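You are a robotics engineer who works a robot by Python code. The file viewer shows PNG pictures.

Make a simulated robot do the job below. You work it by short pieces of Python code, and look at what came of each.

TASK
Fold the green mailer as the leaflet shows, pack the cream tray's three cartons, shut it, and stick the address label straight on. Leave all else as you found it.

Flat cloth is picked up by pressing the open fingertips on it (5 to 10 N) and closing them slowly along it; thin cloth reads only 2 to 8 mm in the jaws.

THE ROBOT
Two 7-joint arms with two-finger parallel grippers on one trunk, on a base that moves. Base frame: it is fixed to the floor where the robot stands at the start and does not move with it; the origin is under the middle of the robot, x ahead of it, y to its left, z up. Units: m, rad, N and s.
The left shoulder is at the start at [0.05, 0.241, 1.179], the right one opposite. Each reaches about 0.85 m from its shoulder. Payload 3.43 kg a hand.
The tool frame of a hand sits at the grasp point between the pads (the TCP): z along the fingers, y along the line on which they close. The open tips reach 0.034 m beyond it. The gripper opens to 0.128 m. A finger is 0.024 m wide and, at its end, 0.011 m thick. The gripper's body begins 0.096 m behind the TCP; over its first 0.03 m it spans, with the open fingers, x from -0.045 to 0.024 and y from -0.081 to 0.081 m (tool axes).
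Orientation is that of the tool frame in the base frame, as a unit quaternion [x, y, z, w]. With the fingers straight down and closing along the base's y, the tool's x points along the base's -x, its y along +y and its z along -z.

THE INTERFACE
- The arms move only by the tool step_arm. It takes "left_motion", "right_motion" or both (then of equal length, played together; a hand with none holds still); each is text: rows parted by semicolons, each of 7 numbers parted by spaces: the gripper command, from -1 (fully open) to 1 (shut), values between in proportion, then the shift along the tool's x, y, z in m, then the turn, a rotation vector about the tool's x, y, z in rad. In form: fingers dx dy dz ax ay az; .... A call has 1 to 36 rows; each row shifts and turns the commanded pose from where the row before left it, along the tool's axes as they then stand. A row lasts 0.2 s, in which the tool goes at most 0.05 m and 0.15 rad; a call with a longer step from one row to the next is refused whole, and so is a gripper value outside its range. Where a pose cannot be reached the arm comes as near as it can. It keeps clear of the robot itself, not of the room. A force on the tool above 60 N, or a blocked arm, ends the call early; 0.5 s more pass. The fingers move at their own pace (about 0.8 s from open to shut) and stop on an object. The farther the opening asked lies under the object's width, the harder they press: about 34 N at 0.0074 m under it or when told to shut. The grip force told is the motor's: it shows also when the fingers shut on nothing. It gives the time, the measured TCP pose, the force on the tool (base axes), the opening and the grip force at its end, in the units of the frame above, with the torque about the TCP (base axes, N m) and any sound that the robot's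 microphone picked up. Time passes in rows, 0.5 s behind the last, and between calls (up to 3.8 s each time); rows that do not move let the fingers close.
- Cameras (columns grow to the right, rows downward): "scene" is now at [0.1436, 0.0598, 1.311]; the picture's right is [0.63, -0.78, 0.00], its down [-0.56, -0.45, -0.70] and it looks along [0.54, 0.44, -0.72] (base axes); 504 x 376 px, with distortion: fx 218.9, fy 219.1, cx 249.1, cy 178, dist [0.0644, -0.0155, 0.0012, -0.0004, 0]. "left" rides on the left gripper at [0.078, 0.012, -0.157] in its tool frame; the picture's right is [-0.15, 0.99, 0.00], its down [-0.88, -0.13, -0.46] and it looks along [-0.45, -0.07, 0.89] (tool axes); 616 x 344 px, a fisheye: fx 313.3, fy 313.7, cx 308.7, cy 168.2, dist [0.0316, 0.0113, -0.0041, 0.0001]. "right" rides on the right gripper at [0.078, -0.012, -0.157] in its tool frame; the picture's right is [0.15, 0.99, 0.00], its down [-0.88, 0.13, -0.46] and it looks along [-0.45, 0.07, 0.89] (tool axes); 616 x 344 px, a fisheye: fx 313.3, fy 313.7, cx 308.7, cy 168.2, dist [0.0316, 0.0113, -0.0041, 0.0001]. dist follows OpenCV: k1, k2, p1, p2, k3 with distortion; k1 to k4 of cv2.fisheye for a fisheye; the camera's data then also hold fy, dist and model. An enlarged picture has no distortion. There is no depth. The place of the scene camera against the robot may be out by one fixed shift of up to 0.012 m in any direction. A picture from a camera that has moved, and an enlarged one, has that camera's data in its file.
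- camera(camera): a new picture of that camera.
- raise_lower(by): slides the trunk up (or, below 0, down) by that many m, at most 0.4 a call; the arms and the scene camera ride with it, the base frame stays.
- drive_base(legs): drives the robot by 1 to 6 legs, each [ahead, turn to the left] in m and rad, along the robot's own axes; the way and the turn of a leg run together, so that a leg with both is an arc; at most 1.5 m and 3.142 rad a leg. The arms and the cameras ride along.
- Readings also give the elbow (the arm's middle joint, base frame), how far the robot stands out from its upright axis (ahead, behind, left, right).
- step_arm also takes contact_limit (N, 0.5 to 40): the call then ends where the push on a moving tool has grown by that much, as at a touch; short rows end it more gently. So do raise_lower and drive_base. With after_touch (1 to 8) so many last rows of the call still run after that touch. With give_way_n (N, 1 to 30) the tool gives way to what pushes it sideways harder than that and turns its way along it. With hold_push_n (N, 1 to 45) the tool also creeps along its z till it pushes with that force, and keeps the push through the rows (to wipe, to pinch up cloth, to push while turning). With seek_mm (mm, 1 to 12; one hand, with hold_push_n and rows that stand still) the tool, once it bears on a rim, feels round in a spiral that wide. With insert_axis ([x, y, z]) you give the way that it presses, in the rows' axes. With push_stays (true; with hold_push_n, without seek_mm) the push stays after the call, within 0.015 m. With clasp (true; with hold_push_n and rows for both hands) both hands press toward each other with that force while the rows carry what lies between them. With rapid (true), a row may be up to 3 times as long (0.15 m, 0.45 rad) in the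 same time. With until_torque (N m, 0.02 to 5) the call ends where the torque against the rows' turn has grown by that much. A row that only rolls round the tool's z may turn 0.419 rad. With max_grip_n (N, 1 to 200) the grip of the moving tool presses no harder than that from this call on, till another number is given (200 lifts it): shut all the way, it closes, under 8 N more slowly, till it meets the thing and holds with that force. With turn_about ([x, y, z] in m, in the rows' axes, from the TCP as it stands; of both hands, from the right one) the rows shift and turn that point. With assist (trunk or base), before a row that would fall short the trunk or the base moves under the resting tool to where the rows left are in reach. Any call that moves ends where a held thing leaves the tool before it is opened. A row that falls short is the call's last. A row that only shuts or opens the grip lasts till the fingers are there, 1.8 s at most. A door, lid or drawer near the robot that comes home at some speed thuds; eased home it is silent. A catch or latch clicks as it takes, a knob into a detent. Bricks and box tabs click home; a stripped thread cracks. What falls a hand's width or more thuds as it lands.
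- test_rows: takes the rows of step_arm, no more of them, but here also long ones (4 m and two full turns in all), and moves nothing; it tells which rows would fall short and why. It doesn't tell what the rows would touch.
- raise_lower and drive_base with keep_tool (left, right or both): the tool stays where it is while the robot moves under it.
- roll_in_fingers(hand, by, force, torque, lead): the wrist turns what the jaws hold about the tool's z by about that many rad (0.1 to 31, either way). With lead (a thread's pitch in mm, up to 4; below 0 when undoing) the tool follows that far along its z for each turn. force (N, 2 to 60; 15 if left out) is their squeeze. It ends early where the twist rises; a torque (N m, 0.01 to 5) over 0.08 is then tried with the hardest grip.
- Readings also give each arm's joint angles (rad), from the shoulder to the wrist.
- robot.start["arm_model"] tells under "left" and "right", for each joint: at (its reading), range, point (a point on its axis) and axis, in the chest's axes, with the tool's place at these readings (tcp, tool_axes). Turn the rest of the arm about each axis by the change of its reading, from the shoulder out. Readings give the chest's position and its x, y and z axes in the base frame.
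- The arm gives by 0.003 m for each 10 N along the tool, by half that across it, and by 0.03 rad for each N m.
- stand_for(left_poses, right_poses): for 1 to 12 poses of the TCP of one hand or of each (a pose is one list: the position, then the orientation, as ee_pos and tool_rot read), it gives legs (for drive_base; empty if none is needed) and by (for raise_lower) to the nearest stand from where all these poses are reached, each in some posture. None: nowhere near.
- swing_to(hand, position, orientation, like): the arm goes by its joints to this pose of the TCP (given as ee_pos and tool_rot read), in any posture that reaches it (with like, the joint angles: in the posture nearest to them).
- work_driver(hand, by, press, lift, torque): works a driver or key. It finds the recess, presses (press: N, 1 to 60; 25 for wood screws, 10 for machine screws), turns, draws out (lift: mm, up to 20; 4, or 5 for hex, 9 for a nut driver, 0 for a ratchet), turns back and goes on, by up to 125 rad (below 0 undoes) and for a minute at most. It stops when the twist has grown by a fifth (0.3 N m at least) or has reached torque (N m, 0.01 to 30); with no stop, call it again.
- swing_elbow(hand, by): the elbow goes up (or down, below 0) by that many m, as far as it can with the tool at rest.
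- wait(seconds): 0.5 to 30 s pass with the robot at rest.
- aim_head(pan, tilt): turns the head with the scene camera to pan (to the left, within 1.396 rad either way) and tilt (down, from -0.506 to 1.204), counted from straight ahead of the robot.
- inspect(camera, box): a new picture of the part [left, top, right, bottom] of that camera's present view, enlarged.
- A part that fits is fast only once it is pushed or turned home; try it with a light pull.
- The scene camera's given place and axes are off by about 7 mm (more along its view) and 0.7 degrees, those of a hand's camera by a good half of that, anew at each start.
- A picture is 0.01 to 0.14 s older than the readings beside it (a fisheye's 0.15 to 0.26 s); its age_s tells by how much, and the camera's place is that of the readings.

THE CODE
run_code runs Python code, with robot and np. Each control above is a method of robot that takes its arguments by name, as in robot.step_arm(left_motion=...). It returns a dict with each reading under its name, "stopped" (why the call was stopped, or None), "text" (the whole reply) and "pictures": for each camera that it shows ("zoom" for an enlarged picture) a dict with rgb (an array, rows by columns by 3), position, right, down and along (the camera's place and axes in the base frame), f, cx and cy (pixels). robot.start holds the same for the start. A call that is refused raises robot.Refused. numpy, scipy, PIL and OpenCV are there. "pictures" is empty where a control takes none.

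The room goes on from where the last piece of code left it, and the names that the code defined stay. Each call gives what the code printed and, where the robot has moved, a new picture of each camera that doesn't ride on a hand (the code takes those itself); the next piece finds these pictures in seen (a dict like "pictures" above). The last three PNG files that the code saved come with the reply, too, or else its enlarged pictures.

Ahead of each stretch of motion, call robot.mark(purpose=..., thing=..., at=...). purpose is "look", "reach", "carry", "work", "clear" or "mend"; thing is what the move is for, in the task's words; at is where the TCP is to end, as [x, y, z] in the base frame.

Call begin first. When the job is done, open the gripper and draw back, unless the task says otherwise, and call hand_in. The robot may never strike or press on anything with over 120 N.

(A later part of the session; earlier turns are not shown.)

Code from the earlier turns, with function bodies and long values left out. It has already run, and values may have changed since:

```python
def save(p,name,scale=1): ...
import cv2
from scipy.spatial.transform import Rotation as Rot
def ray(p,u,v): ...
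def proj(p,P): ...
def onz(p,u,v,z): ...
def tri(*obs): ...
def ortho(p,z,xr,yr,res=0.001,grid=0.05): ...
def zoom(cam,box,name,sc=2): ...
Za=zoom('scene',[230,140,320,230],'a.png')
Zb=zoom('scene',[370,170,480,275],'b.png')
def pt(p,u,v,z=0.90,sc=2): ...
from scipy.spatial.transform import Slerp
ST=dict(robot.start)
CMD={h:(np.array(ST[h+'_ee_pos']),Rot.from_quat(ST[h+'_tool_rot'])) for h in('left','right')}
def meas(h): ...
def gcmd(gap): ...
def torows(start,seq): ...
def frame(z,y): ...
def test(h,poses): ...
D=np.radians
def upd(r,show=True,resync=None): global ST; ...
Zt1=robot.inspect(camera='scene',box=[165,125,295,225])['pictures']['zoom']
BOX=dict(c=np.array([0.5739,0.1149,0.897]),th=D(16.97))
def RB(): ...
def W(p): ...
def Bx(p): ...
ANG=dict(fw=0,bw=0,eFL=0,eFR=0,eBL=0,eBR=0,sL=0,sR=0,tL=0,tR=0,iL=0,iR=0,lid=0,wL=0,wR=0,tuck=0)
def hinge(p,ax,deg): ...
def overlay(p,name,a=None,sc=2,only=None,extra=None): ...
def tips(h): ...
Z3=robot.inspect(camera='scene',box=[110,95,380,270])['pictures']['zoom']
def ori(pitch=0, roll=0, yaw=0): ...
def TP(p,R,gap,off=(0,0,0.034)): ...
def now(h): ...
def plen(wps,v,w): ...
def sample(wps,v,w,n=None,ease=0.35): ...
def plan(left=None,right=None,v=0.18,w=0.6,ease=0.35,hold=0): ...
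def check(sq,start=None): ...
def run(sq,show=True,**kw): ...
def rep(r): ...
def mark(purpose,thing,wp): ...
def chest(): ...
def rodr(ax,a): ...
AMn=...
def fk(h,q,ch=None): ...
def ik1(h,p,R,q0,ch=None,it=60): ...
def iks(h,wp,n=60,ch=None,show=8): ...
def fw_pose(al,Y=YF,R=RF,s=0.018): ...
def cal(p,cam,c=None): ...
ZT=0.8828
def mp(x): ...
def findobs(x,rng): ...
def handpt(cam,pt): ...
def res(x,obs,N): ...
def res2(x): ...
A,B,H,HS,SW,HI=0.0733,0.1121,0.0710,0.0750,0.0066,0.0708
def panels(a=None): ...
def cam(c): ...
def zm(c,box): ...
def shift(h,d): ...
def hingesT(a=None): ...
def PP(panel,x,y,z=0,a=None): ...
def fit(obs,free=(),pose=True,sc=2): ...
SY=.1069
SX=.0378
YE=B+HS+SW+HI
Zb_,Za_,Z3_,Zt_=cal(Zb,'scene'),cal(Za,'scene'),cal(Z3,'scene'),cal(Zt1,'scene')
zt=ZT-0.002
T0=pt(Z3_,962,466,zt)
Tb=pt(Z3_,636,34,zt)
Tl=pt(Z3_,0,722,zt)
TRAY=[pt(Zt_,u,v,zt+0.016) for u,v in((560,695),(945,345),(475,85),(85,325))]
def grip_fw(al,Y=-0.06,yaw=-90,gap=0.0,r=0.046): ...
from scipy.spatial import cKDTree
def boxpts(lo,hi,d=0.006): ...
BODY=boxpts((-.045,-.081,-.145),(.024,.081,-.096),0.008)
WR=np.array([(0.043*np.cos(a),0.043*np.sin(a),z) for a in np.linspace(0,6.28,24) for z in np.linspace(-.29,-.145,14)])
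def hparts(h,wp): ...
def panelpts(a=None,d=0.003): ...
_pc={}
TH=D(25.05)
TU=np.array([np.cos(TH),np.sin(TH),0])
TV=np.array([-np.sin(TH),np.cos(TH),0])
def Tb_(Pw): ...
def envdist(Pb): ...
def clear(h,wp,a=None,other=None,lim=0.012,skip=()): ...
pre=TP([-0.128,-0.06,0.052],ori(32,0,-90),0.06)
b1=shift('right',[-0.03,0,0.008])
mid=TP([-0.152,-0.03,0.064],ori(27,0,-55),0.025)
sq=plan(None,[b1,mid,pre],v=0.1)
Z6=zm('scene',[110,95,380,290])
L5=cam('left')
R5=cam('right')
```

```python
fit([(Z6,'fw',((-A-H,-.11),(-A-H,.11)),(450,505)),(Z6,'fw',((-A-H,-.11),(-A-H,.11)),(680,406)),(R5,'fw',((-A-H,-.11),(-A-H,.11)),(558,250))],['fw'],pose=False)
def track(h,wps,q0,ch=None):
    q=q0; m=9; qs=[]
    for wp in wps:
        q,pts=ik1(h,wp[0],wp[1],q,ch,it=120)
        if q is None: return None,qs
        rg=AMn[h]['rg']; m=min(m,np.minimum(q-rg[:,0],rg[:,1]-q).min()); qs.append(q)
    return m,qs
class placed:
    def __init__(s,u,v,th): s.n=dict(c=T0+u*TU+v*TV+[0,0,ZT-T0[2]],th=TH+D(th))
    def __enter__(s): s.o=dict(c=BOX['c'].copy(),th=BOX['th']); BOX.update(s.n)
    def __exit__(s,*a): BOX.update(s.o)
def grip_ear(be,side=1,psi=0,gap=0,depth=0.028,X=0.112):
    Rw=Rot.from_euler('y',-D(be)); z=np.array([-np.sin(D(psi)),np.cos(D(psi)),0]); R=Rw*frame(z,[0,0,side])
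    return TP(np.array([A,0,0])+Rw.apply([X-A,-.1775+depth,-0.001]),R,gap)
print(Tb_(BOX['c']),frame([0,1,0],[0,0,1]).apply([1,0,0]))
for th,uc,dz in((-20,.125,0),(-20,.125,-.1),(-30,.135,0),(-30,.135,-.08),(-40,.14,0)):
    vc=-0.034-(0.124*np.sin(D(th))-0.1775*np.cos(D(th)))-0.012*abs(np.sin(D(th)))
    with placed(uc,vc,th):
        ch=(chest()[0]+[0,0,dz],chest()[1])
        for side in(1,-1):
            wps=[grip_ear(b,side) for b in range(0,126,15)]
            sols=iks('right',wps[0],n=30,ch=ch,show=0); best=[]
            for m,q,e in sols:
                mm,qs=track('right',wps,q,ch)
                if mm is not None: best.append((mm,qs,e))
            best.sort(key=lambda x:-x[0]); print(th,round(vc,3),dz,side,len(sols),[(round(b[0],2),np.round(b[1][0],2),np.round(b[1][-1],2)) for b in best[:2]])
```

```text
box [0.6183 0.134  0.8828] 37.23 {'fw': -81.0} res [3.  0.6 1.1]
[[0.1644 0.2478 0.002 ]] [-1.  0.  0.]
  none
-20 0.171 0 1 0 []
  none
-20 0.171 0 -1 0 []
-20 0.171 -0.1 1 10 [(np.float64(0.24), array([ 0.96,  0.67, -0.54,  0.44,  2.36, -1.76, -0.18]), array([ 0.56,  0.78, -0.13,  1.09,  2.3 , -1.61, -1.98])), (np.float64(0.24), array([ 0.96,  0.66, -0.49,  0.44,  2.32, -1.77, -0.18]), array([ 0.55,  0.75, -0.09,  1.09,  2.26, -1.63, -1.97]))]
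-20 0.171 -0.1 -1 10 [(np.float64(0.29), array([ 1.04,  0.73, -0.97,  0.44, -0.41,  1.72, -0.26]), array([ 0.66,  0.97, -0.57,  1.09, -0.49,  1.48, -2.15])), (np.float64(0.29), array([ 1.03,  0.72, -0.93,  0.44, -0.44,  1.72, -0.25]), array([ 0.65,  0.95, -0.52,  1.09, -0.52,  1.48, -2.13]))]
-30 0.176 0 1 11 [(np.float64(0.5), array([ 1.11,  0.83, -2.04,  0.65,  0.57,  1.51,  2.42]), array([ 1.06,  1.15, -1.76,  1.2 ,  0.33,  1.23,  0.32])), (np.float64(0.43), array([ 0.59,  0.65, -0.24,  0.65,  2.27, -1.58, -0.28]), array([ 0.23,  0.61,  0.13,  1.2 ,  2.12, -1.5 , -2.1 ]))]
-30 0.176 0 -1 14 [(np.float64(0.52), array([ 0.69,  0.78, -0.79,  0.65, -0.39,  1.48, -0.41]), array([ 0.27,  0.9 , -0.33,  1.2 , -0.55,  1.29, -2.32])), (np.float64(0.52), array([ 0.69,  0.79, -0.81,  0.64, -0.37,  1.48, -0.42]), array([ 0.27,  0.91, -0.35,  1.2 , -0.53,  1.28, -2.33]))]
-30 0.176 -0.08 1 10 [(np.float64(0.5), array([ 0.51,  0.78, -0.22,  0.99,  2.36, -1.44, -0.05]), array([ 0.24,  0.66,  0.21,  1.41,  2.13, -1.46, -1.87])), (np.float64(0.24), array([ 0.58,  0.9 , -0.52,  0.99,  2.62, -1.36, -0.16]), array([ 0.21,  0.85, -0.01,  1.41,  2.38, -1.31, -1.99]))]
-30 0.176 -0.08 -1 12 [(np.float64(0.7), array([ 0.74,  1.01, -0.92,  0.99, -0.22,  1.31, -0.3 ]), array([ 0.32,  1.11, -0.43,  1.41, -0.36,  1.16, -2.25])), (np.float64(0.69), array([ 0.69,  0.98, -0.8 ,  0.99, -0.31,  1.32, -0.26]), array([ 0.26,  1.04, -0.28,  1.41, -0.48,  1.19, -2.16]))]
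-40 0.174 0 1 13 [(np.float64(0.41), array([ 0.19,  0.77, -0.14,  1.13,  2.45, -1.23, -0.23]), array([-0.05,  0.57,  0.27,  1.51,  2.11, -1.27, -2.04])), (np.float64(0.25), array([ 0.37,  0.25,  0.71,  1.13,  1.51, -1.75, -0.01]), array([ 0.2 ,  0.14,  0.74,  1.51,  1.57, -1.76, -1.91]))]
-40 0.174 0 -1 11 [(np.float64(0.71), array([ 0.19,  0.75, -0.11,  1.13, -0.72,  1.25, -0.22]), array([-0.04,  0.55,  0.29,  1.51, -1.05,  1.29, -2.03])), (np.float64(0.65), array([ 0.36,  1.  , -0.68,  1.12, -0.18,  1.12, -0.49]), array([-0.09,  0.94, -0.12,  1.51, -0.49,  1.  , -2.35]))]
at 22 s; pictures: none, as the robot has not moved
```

```python
ANG['fw']=22
fit([(Z6,'fw',((-A-H,-.11),(-A-H,.11)),(450,505)),(Z6,'fw',((-A-H,-.11),(-A-H,.11)),(680,406)),(R5,'fw',((-A-H,-.11),(-A-H,.11)),(558,250))],['fw'],pose=False)
R35=ori(35,0,-90); print(R35.apply([0,1,0]))
def lift_fw(al,gap,s,extra=0):
    a=D(al); u=np.array([-np.cos(a),0,np.sin(a)]); n=np.array([-np.sin(a),0,-np.cos(a)])
    E=np.array([-A,-0.06,0])+H*u+0.0025*n+s*R35.apply([0,0,1])-extra*R35.apply([0,1,0])
    return TP(E,R35,gap,(0,-gap/2,0.034))
wp=[lift_fw(ANG['fw'],0.05,0.012,0.005),lift_fw(ANG['fw']+6,0.044,0.014),lift_fw(38,0.032,0.016),lift_fw(48,0.02,0.019),lift_fw(55,0.012,0.027)]
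for q,a in zip(wp,(ANG['fw'],ANG['fw']+6,38,48,55)): print(clear('right',q,dict(fw=a)))
sq=plan(None,wp,v=0.04); print(check(sq))
```

```text
box [0.6183 0.134  0.8828] 37.23 {'fw': 24.3} res [4.5 0.7 2.8]
[0.8192 0.     0.5736]
['f--fw 6', 'f--table 10']
['f--fw 1']
['f--fw 2']
['f--fw 2']
['f+-fw 11', 'f--fw 2']
every row is in reach
at 22 s; pictures: scene
```

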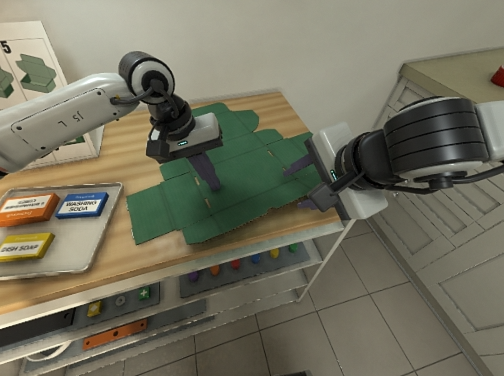

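```python
g55=grip_fw(55,r=0.044)
sq=plan(None,wp+[(g55[0],g55[1],gcmd(0.003))],v=0.04); sq['right']+=[g55]*3
mark('work','green mailer: fold up the front wall',g55); run(sq)
ANG['fw']=55
Z6=zm('scene',[110,95,380,290]); R5=cam('right')
overlay(Z6,'a.png'); overlay(R5,'b.png')
```

```text
t 24.7 stopped: None ["right joints allow a turn about the tool's z of: [4.363, -3.142]"]
  left tip [-0.006   0.0731  0.0018] err [-0.001  -0.0002  0.0031] 0.007 F [1.3 0.  6. ] T [ 0.03 -0.07 -0.02] gap 0.0001 grip 25.8 q [1.307, 0.396, -1.29, 1.478, -1.698, 1.492, -2.112]
  right tip [-0.0972 -0.0607  0.04  ] err [ 0.0014 -0.0005  0.004 ] 0.040 F [ 0.5 -0.6  4.8] T [-0.38 -0.5   0.43] gap 0.003 grip 29.0 q [1.693, 0.901, -1.855, 2.349, -2.271, 1.145, -0.309]
  chest [0.0959, 0.0142, 1.1774]
at 25 s; pictures: scene, a.png, b.png
```

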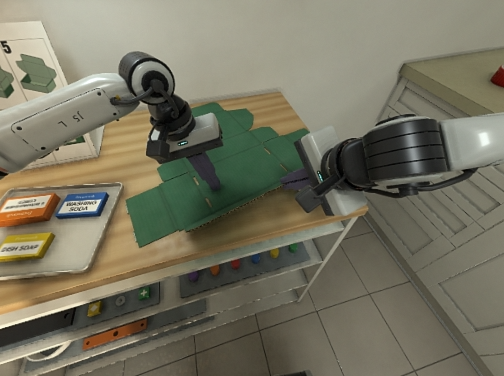

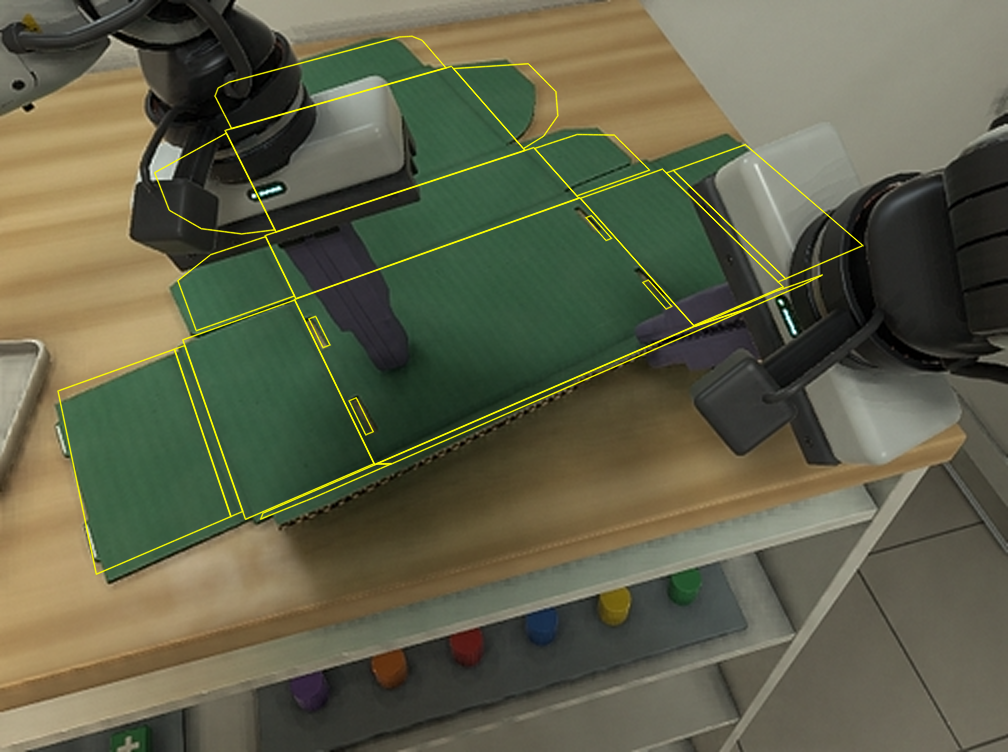

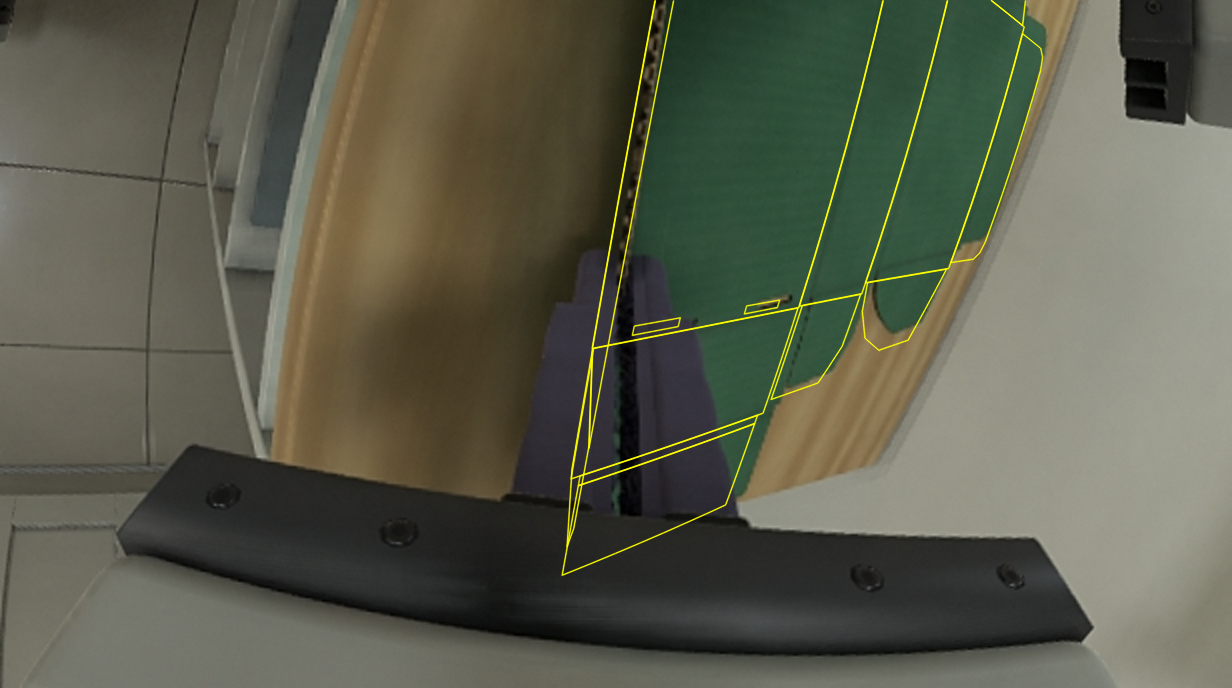

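```python
L5=cam('left'); save(L5,'c.png',2)
fit([(Z6,'base',(SX,SY),(317,339)),(Z6,'base',(-SX,SY),(364,421)),(Z6,'iL',(-.0672,YE),(108,579)),(Z6,'iL',(.0672,YE),(56,404)),(Z6,'base',(SX,-SY),(584,219)),(Z6,'iR',(.0672,-YE),(728,134)),(Z6,'eBL',(.128,.1775),(170,289)),
     (Z6,'fw',((-A-H,-.11),(-A-H,.11)),(450,441)),(R5,'fw',((-A-H,-.11),(-A-H,.11)),(651,100))],['fw'])
overlay(Z6,'a.png'); overlay(R5,'b.png'); overlay(L5,'c.png')
p,R=meas('right'); print('hinge in tool',R.inv().apply(W([-A,-0.06,0])-p),R.inv().apply(RB().apply([0,1,0])))
```

```text
box [0.6217 0.1365 0.8828] 40.20 {'fw': 52.3} res [2.7 2.6 3.4 0.8 2.6 0.2 0.5 2.  0.8]
hinge in tool [-0.0027  0.0012  0.0848] [ 0.9992 -0.0138 -0.0369]
at 25 s; pictures: a.png, b.png, c.png
```

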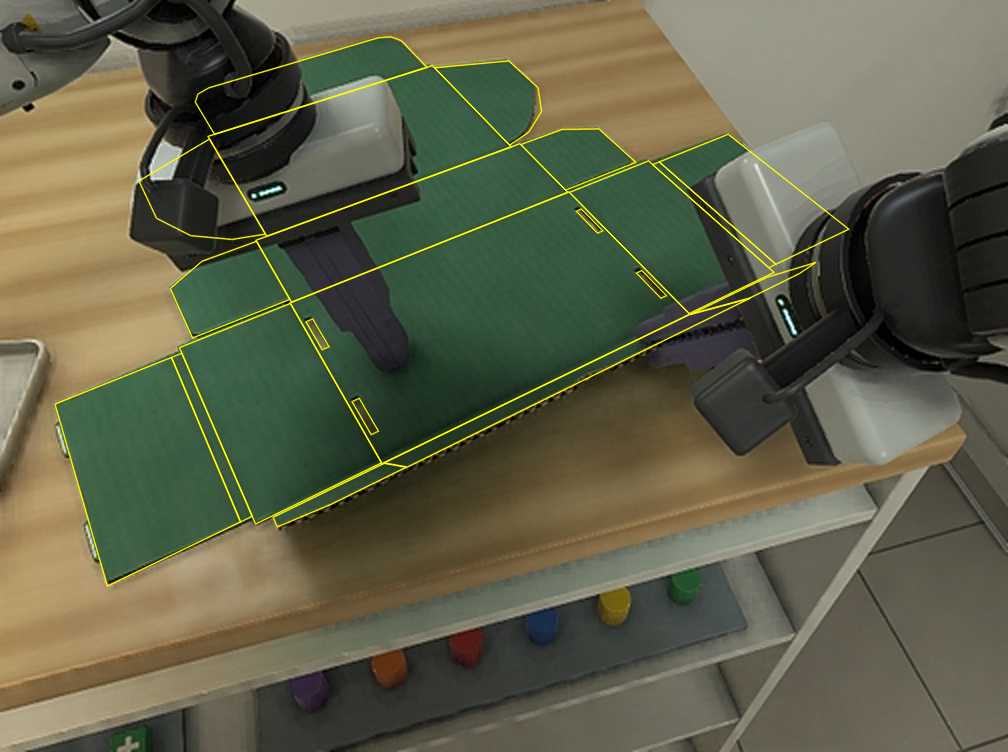

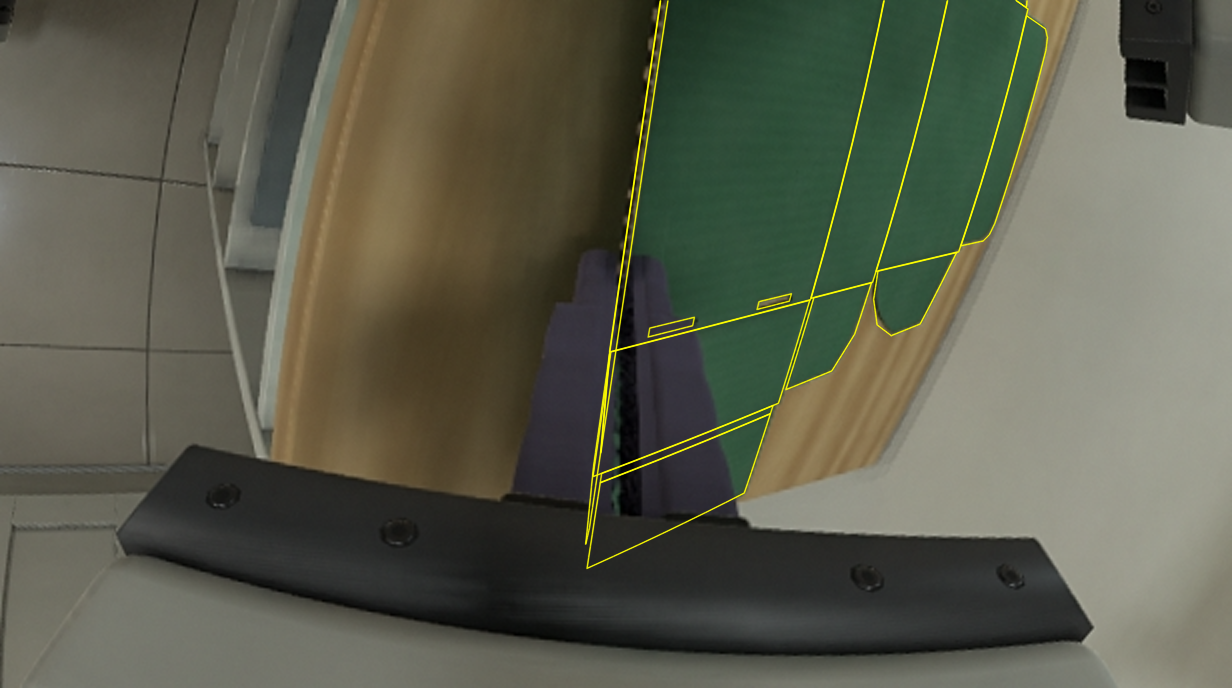

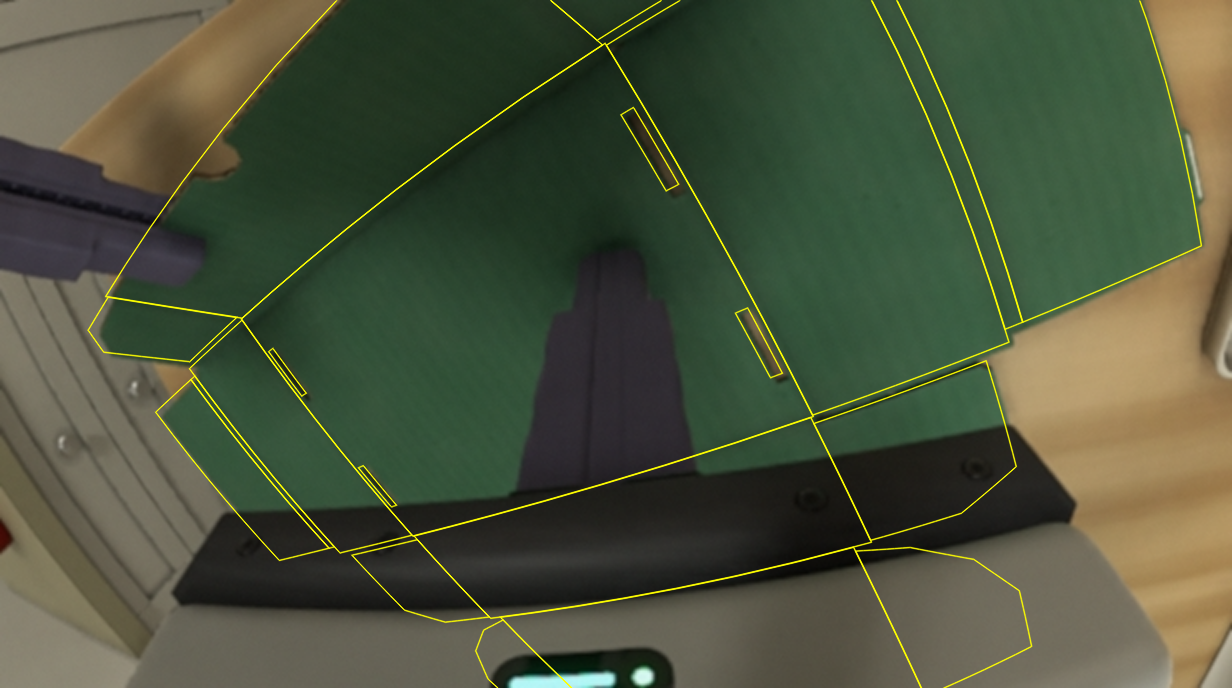

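```python
def attach(h,T):
    # tool pose in the frame T (4x4, box frame) from the measured pose
    p,R=meas(h); M=np.eye(4); M[:3,:3]=(RB().inv()*R).as_matrix(); M[:3,3]=Bx(p); return np.linalg.inv(T)@M
def via(T,G,g=1.0,d=(0,0,0)):
    M=T@G; return (W(M[:3,3]+np.array(d)),RB()*Rot.from_matrix(M[:3,:3]),g)
e=np.array([0.9993,0,-0.037]); ph=np.array([-0.0027,0.0015,0.0848]); xx=np.cross(e,[0,1,0]); xx/=np.linalg.norm(xx)
Mt=np.eye(4); Mt[:3,:3]=np.stack([xx,e/np.linalg.norm(e),np.cross(xx,e/np.linalg.norm(e))],1); Mt[:3,3]=ph-Mt[:3,:3]@np.array([-A,-0.06,0])
Gfw=np.linalg.inv(Mt)
u0,v0=Tb_(BOX['c'])[0,:2]; th0=np.degrees(BOX['th']-TH); print(u0,v0,th0)
q=via(hingesT(dict(fw=52.3))['fw'],Gfw); print(q[0]-meas('right')[0],(q[1].inv()*meas('right')[1]).magnitude())
tgt=(0.137,0.176,-30)
Rw=[];chk=[]
for f,al in((0,58),(0.02,66),(0.2,80),(0.4,92),(0.6,102),(0.8,111),(1,118)):
    with placed(u0+(tgt[0]-u0)*f,v0+(tgt[1]-v0)*min(1,f*1.3),th0+(tgt[2]-th0)*f):
        Rw.append(via(hingesT(dict(fw=al))['fw'],Gfw,d=(0,0,0.001)))
        print(f,envdist(np.concatenate(list(panelpts(dict(fw=al)).values())))['tray'],np.concatenate([Tb_(W(v))[:,0] for v in panelpts().values()]).max())
Lpark=(np.array([0.52,0.31,ZT+0.15]),Rot.from_euler('z',D(5))*ori(12,12,0),1.0)
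Lw=[shift('left',[0,0.002,0.02]),(np.array([0.555,0.23,ZT+0.10]),Slerp([0,1],Rot.concatenate([CMD['left'][1],Lpark[1]]))(0.4),1.0),Lpark]
sq=plan(Lw,Rw,v=0.07,w=0.35,hold=2); print(len(sq['left']),check(sq))
for i in range(0,len(sq['left']),3): print(i,Bx(sq['left'][i][0])[2]-0.034,[c for c in clear('right',sq['right'][i],other=sq['left'][i]) if 'OTHER' in c])
```

```text
0.16851011266856072 0.2486927249615714 15.147029054770373
[-0.0012 -0.0011 -0.0012] 0.02404089332183001
0 0.012562846180038367 0.5300907219948996
0.02 0.013644152650712114 0.5296557269230368
0.2 0.026404150155335482 0.5216992022105716
0.4 0.05270398788429952 0.5125026411088985
0.6 0.07345273423347604 0.5114708807545071
0.8 0.083372297156981 0.5018495805492363
1 0.08750366013864154 0.48443460379842046
24 every row is in reach
0 0.001395592314938049 []
3 0.02576648307344412 []
6 0.04861471979574708 []
9 0.06752566069986723 []
12 0.083313127261913 []
15 0.09739556944909492 []
18 0.10903116541972627 []
21 0.11599999999999991 []
at 25 s; pictures: scene
```

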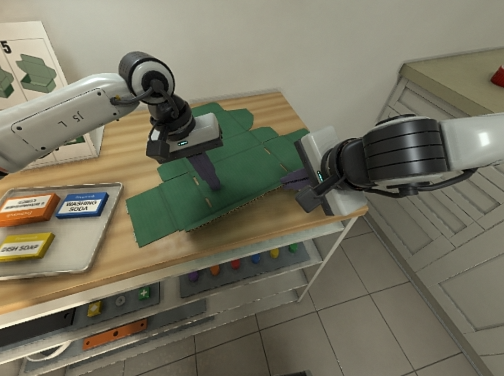

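```python
mark('work','green mailer: overfold the front wall',Rw[-1]); run(sq)
BOX.update(placed(*tgt).n)
def hinge_moment(h,pt_,ax):
    p,R=meas(h); F=np.array(ST[h+'_force']); T=np.array(ST[h+'_wrist_torque']); return float((T+np.cross(p-W(pt_),F))@RB().apply(ax))
print('M',hinge_moment('right',[-A,-0.06,0],[0,1,0]))
Rw=[via(hingesT(dict(fw=al))['fw'],Gfw,d=(0,0,0.001)) for al in(108,99,92)]
run(plan(None,Rw,v=0.07,w=0.45,hold=4)); print('M',hinge_moment('right',[-A,-0.06,0],[0,1,0]))
ANG['fw']=92
Z7=zm('scene',[150,90,430,300]); R6=cam('right'); L6=cam('left')
overlay(Z7,'a.png'); overlay(R6,'b.png'); overlay(L6,'c.png')
```

```text
t 29.6 stopped: None ["left joints allow a turn about the tool's z of: [0.524, -5.411]", "right joints allow a turn about the tool's z of: [3.665, -2.618]"]
  left tip [0.035  0.1869 0.1164] err [-0.0007 -0.0013 -0.0011] 0.010 F [-0.3  0.8  0. ] T [-0.02  0.02  0.02] gap 0.0001 grip 25.5 q [1.435, 0.766, -1.143, 1.782, -1.588, 1.618, -2.377]
  right tip [-0.1242 -0.0649  0.0472] err [0.0004 0.0003 0.0009] 0.008 F [ 0.  -1.8  2.4] T [-0.08 -0.04  0.05] gap 0.0027 grip 27.1 q [1.66, 0.473, -1.768, 1.21, -1.028, 1.71, -0.475]
  chest [0.0966, 0.0142, 1.18]
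M -0.07369946693866253
t 31.9 stopped: None ["right joints allow a turn about the tool's z of: [3.316, -2.967]"]
  left tip [-0.1168  0.2354  0.1165] err [ 0.0005 -0.0014 -0.001 ] 0.008 F [ 0.2  0.3 -1. ] T [ 0.04 -0.01  0.02] gap 0.0001 grip 26.4 q [1.436, 0.766, -1.143, 1.782, -1.59, 1.618, -2.377]
  right tip [-0.0738 -0.0555  0.053 ] err [-0.001  -0.0001  0.0014] 0.006 F [-0.3 -0.   3.2] T [ 0.05 -0.05  0.  ] gap 0.0028 grip 27.3 q [1.833, 0.593, -1.819, 1.817, -1.353, 1.463, -0.01]
  chest [0.0965, 0.0143, 1.1799]
M -0.07299311565625413
at 32 s; pictures: scene, a.png, b.png, c.png
```

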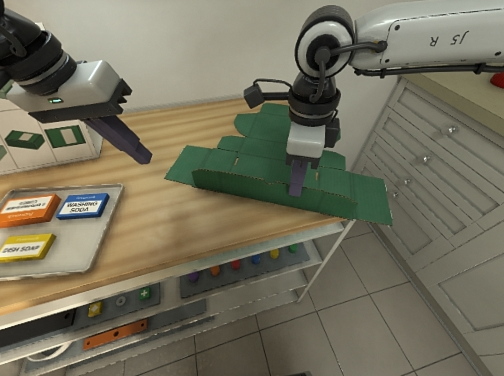

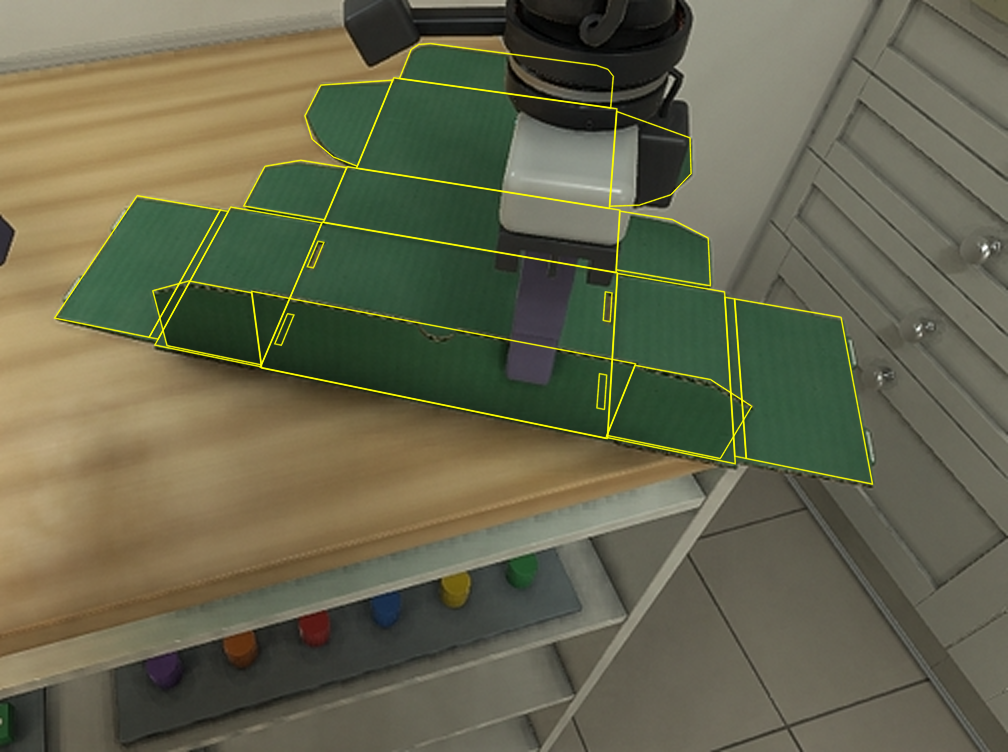

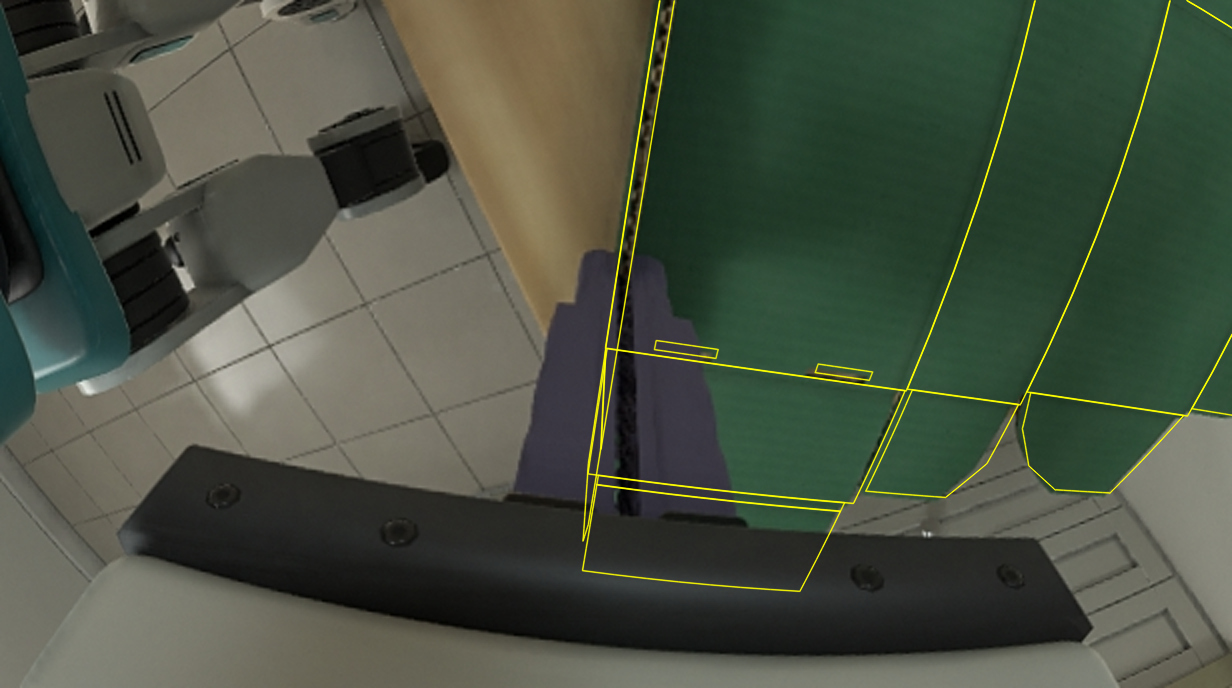

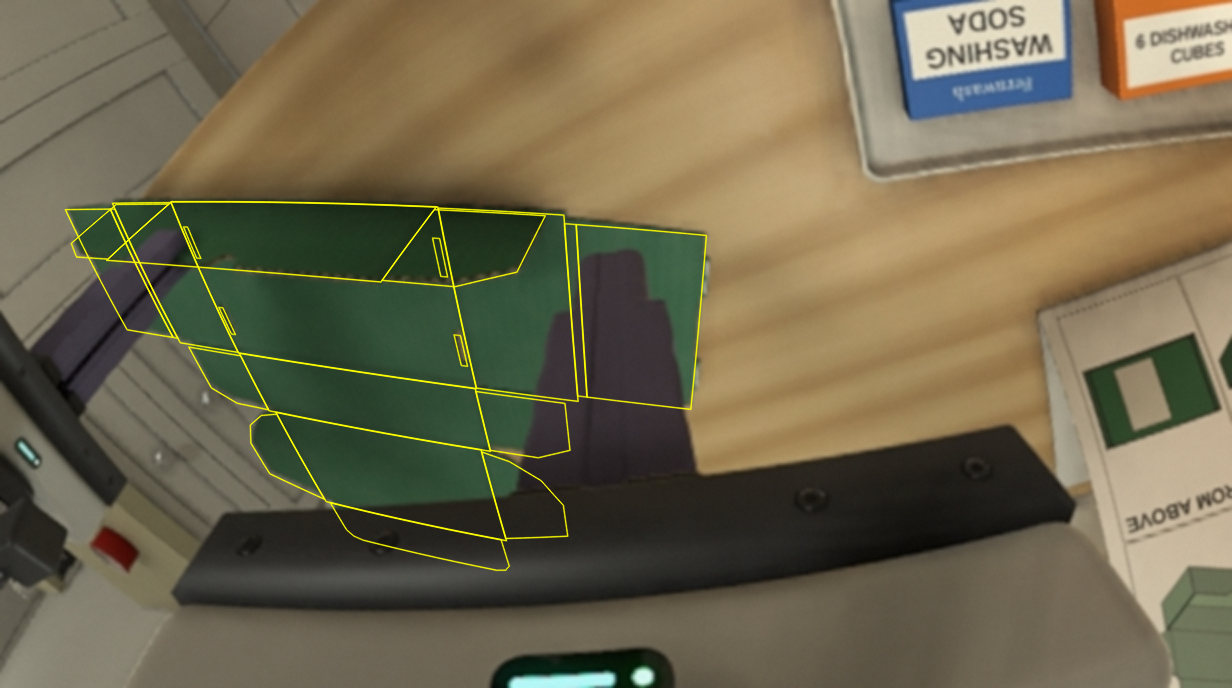

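```python
q=shift('right',[0,0,0.004]); q=(q[0],q[1],gcmd(0.05))
mark('clear','green mailer: front wall',q); run({'right':[(CMD['right'][0],CMD['right'][1],gcmd(0.025)),q,q]})
Z7=zm('scene',[150,90,430,300]); R6=cam('right'); L6=cam('left')
overlay(Z7,'a.png'); overlay(R6,'b.png'); overlay(L6,'c.png')
```

```text
t 33.5 stopped: None ["right joints allow a turn about the tool's z of: [3.316, -2.967]"]
  left tip [-0.1166  0.2354  0.1164] err [ 0.0007 -0.0013 -0.0011] 0.008 F [-1.   0.6 -1. ] T [-0.05 -0.01 -0.01] gap 0.0001 grip 25.7 q [1.436, 0.766, -1.143, 1.782, -1.59, 1.618, -2.377]
  right tip [-0.0731 -0.0559  0.0549] err [-0.0002 -0.0005 -0.0007] 0.003 F [ 0.1 -0.2  1.2] T [ 0.04 -0.01  0.  ] gap 0.0496 grip 0.1 q [1.834, 0.593, -1.813, 1.81, -1.344, 1.47, -0.016]
  chest [0.0967, 0.0143, 1.1799]
at 34 s; pictures: scene, a.png, b.png, c.png
```

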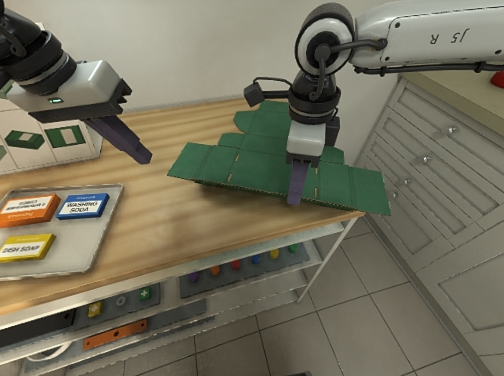

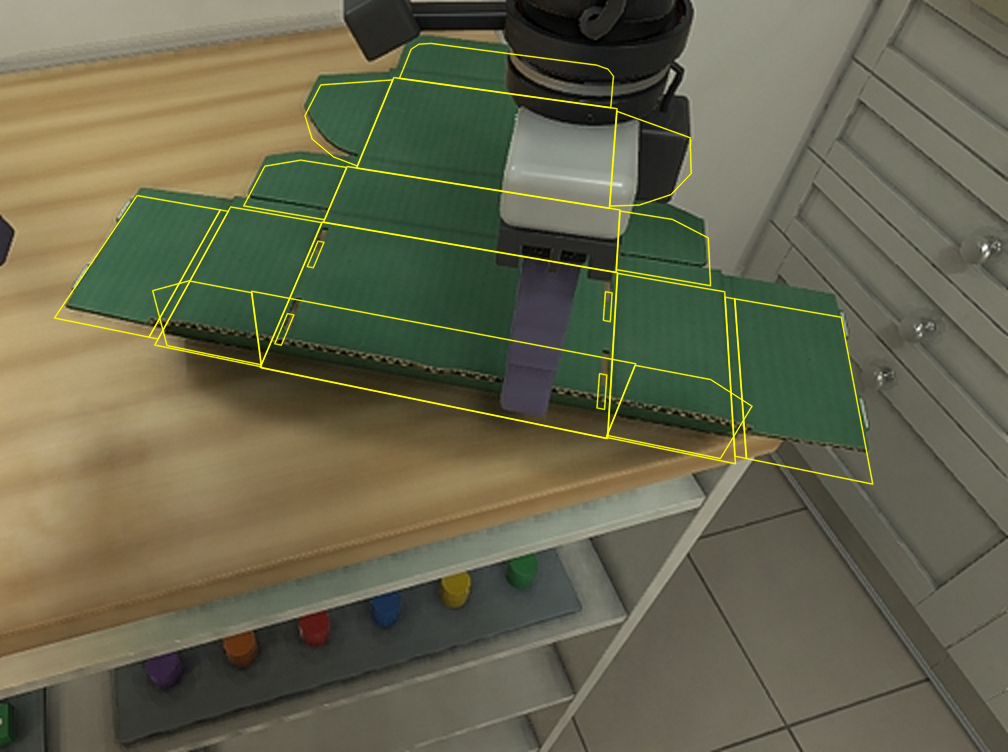

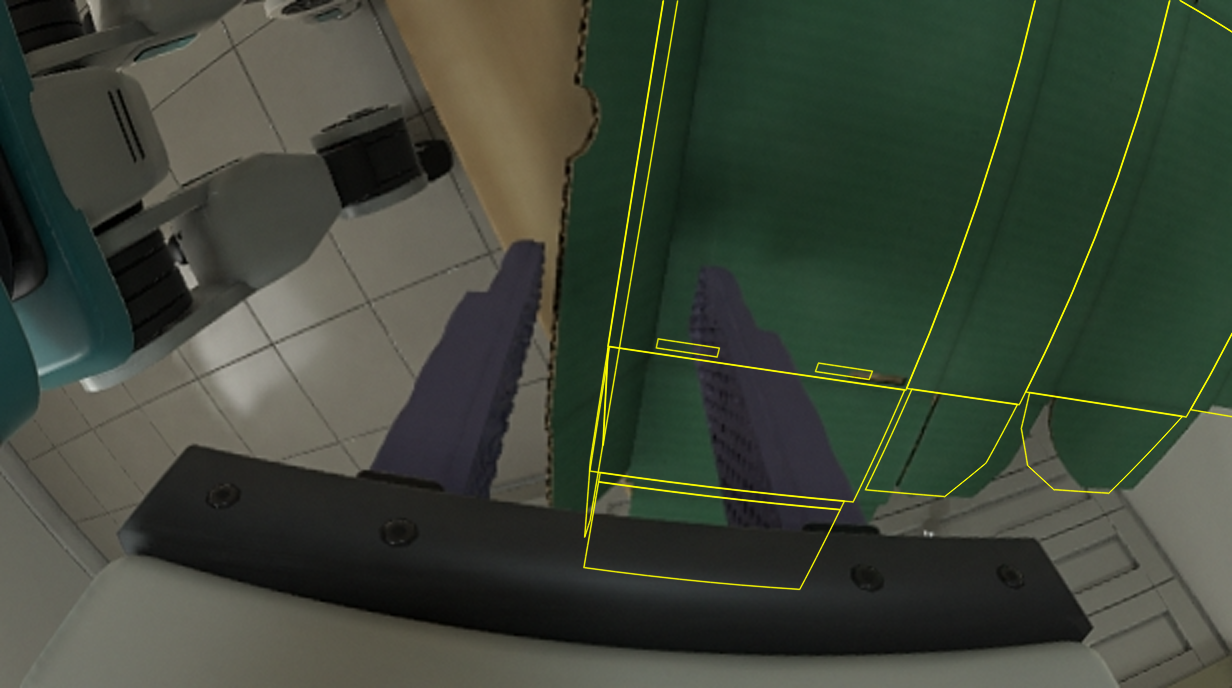

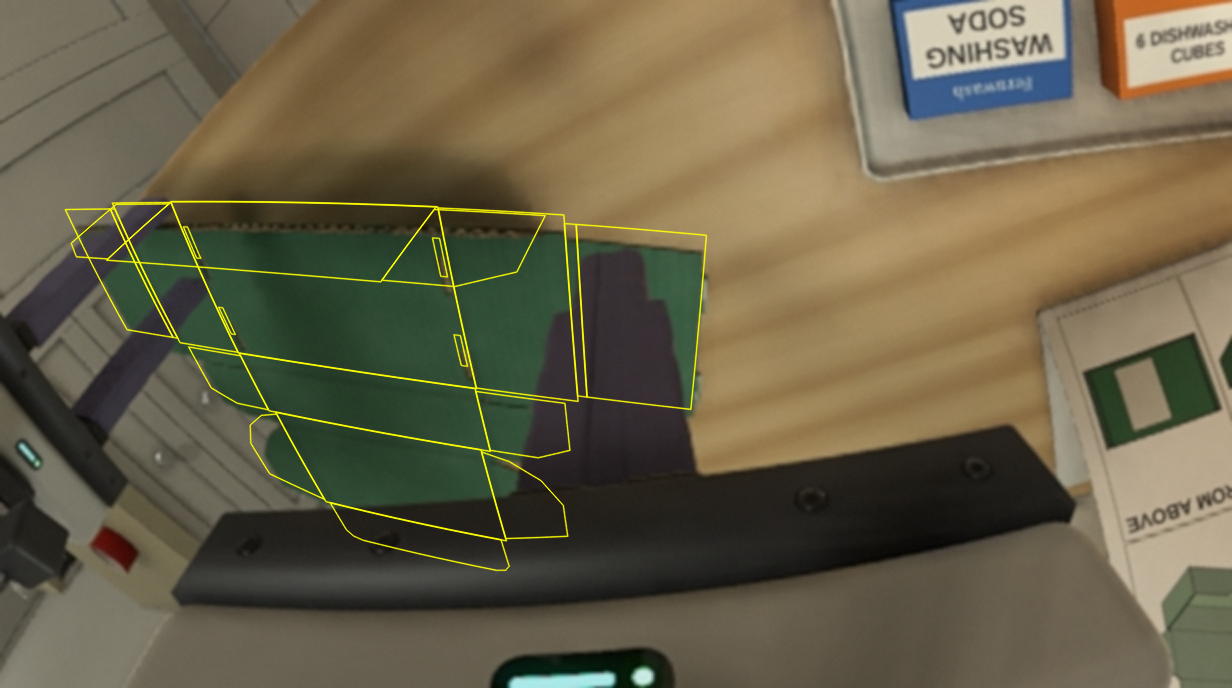

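```python
ANG['fw']=58
FE=((-A-H,-.17),(-A-H,.17))
fit([(Z7,'iL',(-.0672,YE),(66,306)),(Z7,'iL',(.0672,YE),(140,187)),(Z7,'iR',(-.0672,-YE),(865,449)),(Z7,'iR',(.0672,-YE),(834,294)),(Z7,'wL',(.2554,.1662),(319,74)),(Z7,'eBL',(.128,.1775),(265,156)),
     (Z7,'fw',FE,(300,345)),(Z7,'fw',FE,(620,399)),(R6,'fw',FE,(566,220)),(R6,'fw',FE,(588,30)),(L6,'fw',FE,(350,231))],['fw'])
overlay(Z7,'a.png'); overlay(R6,'b.png')
print(clear('right',now('right')),Tb_(BOX['c']),np.degrees(BOX['th']-TH))
zoom('scene',[280,175,340,220],'c.png');
```

```text
box [0.6411 0.0565 0.8828] -3.72 {'fw': 58.7} res [1.4 0.7 1.7 0.7 1.  0.5 0.7 1.1 1.2 0.3 2. ]
['f--fw 5'] [[0.1522 0.168  0.002 ]] -28.774888080651365
at 34 s; pictures: a.png, b.png, c.png
```

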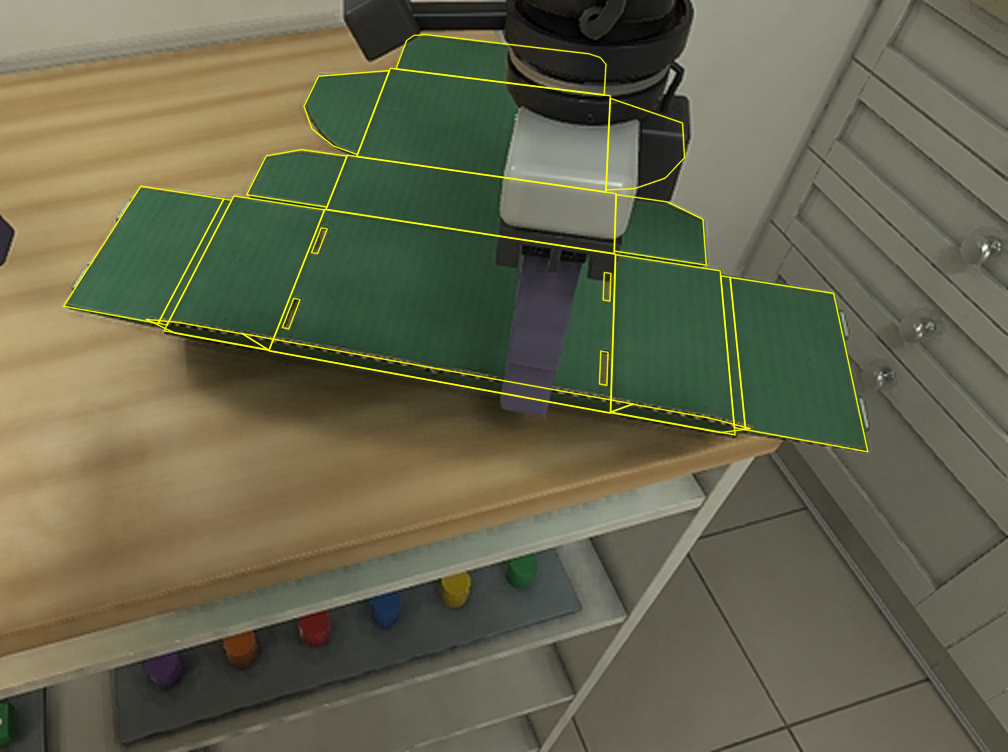

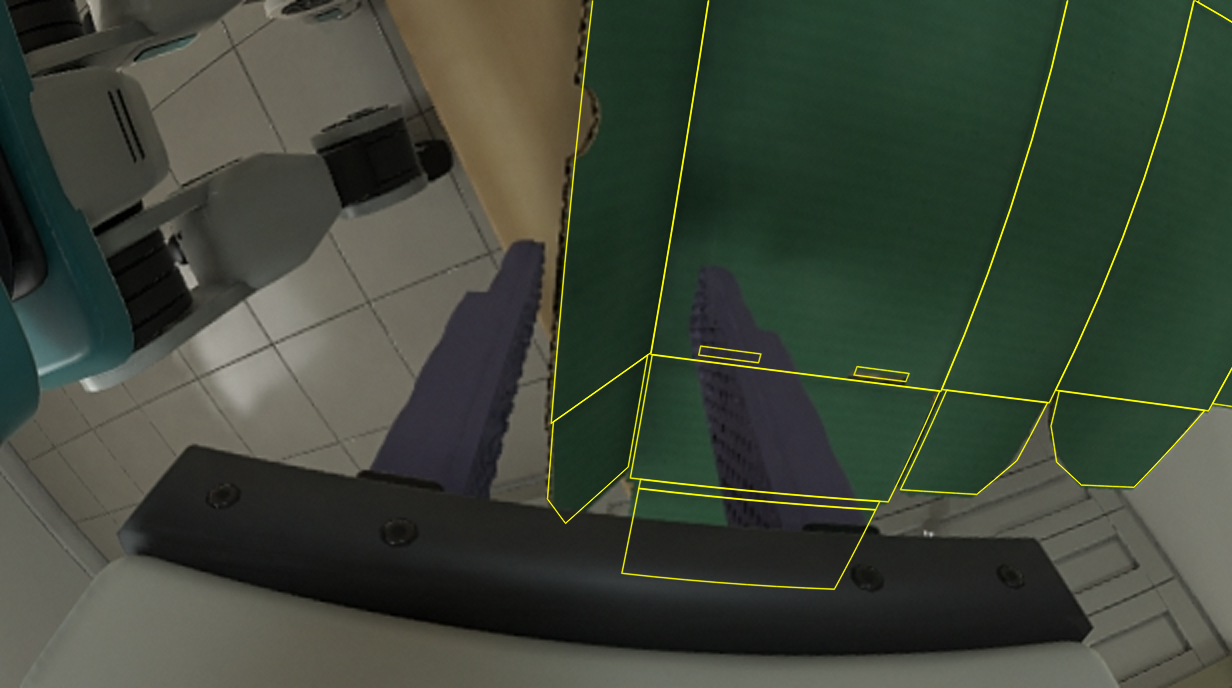

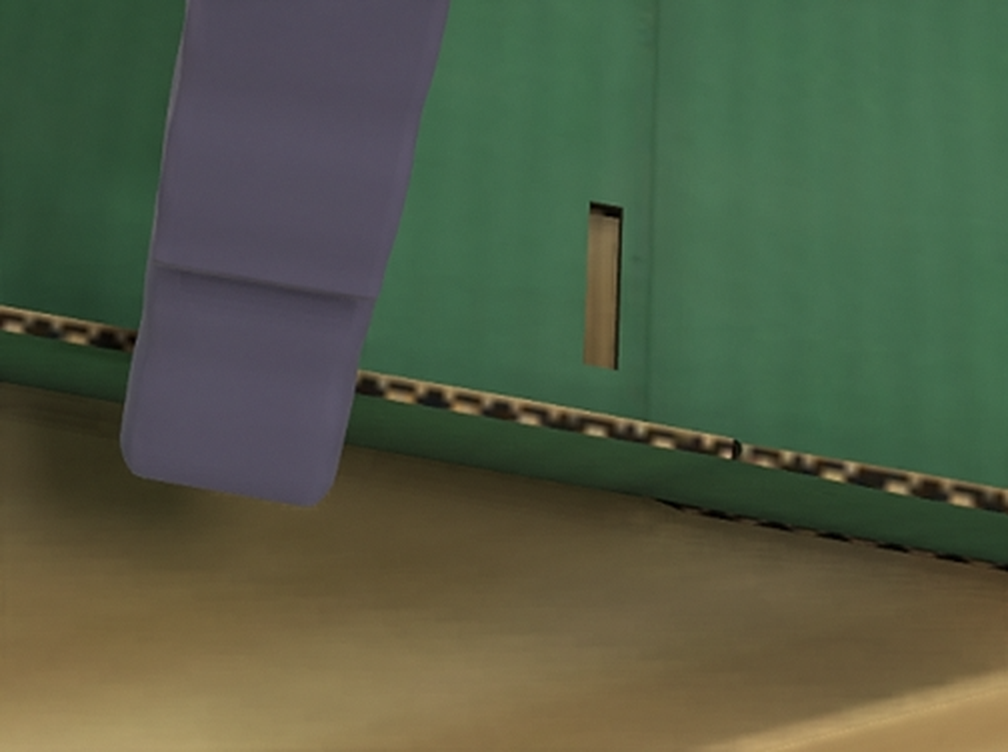

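```python
RHold=ori(25,0,0); OFFH=(0.011,0,0.034)
Lw=[TP([-0.03,0.12,0.10],ori(20,5,0),0.05,OFFH),TP([0.035,0.06,0.03],RHold,0.075,OFFH),TP([0.035,0.06,0.006],RHold,0.075,OFFH)]
RP=ori(4,-15,-90)
def push_fw(al,gap=0.05,Y=-0.082,r=0.052,back=0.0):
    a=D(al); u=np.array([-np.cos(a),0,np.sin(a)]); n=np.array([-np.sin(a),0,-np.cos(a)])
    if al<86: E=np.array([-A,Y,0])+H*u+(0.003+back)*n+np.array([0.0013,0,-0.019])
    else: E=np.array([-A,Y,0])+r*u+(0.003+back)*n
    return TP(E,RP,gap,(-0.011,-gap/2,0.034))
p0=push_fw(59,back=0.0); p0=(p0[0]+RB().apply([-0.005,0,0]),)+p0[1:]
sq=plan(Lw,[p0],v=0.12); print(check(sq))
print(clear('left',Lw[-1],other=p0),clear('right',p0))
for a in(59,75,90,120,150,174): print(a,clear('right',push_fw(a),dict(fw=a),other=Lw[-1]),clear('left',Lw[-1],dict(fw=a),skip=('base','table')))
print(check(plan(Lw+[Lw[-1]],[p0]+[push_fw(a) for a in(70,90,120,150,174)])))
for q in sq['left'][::2]: print(clear('left',q),end='')
```

```text
every row is in reach
['f+-base 7', 'f+-sL 7', 'f+-table 8', 'f--base 7', 'f--table 8'] ['f--fw 7']
59 ['f--fw 2'] ['f+-sL 7']
75 ['cam-OTHER 28', 'f--fw 2'] ['f+-sL 7']
90 ['cam-OTHER 28', 'f--fw 2'] ['f+-sL 7']
120 ['cam-OTHER 27', 'f--fw 3'] ['f+-sL 7']
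150 ['cam-OTHER 28', 'f--fw 3'] ['f+-sL 7']
174 ['cam-OTHER 25', 'f--base 9', 'f--fw 2', 'f--table 9'] ['f+-sL 7']
every row is in reach
[][][][][][][]['f+-base 7', 'f+-sL 7', 'f+-table 8', 'f--base 7', 'f--table 8']
at 34 s; pictures: scene
```

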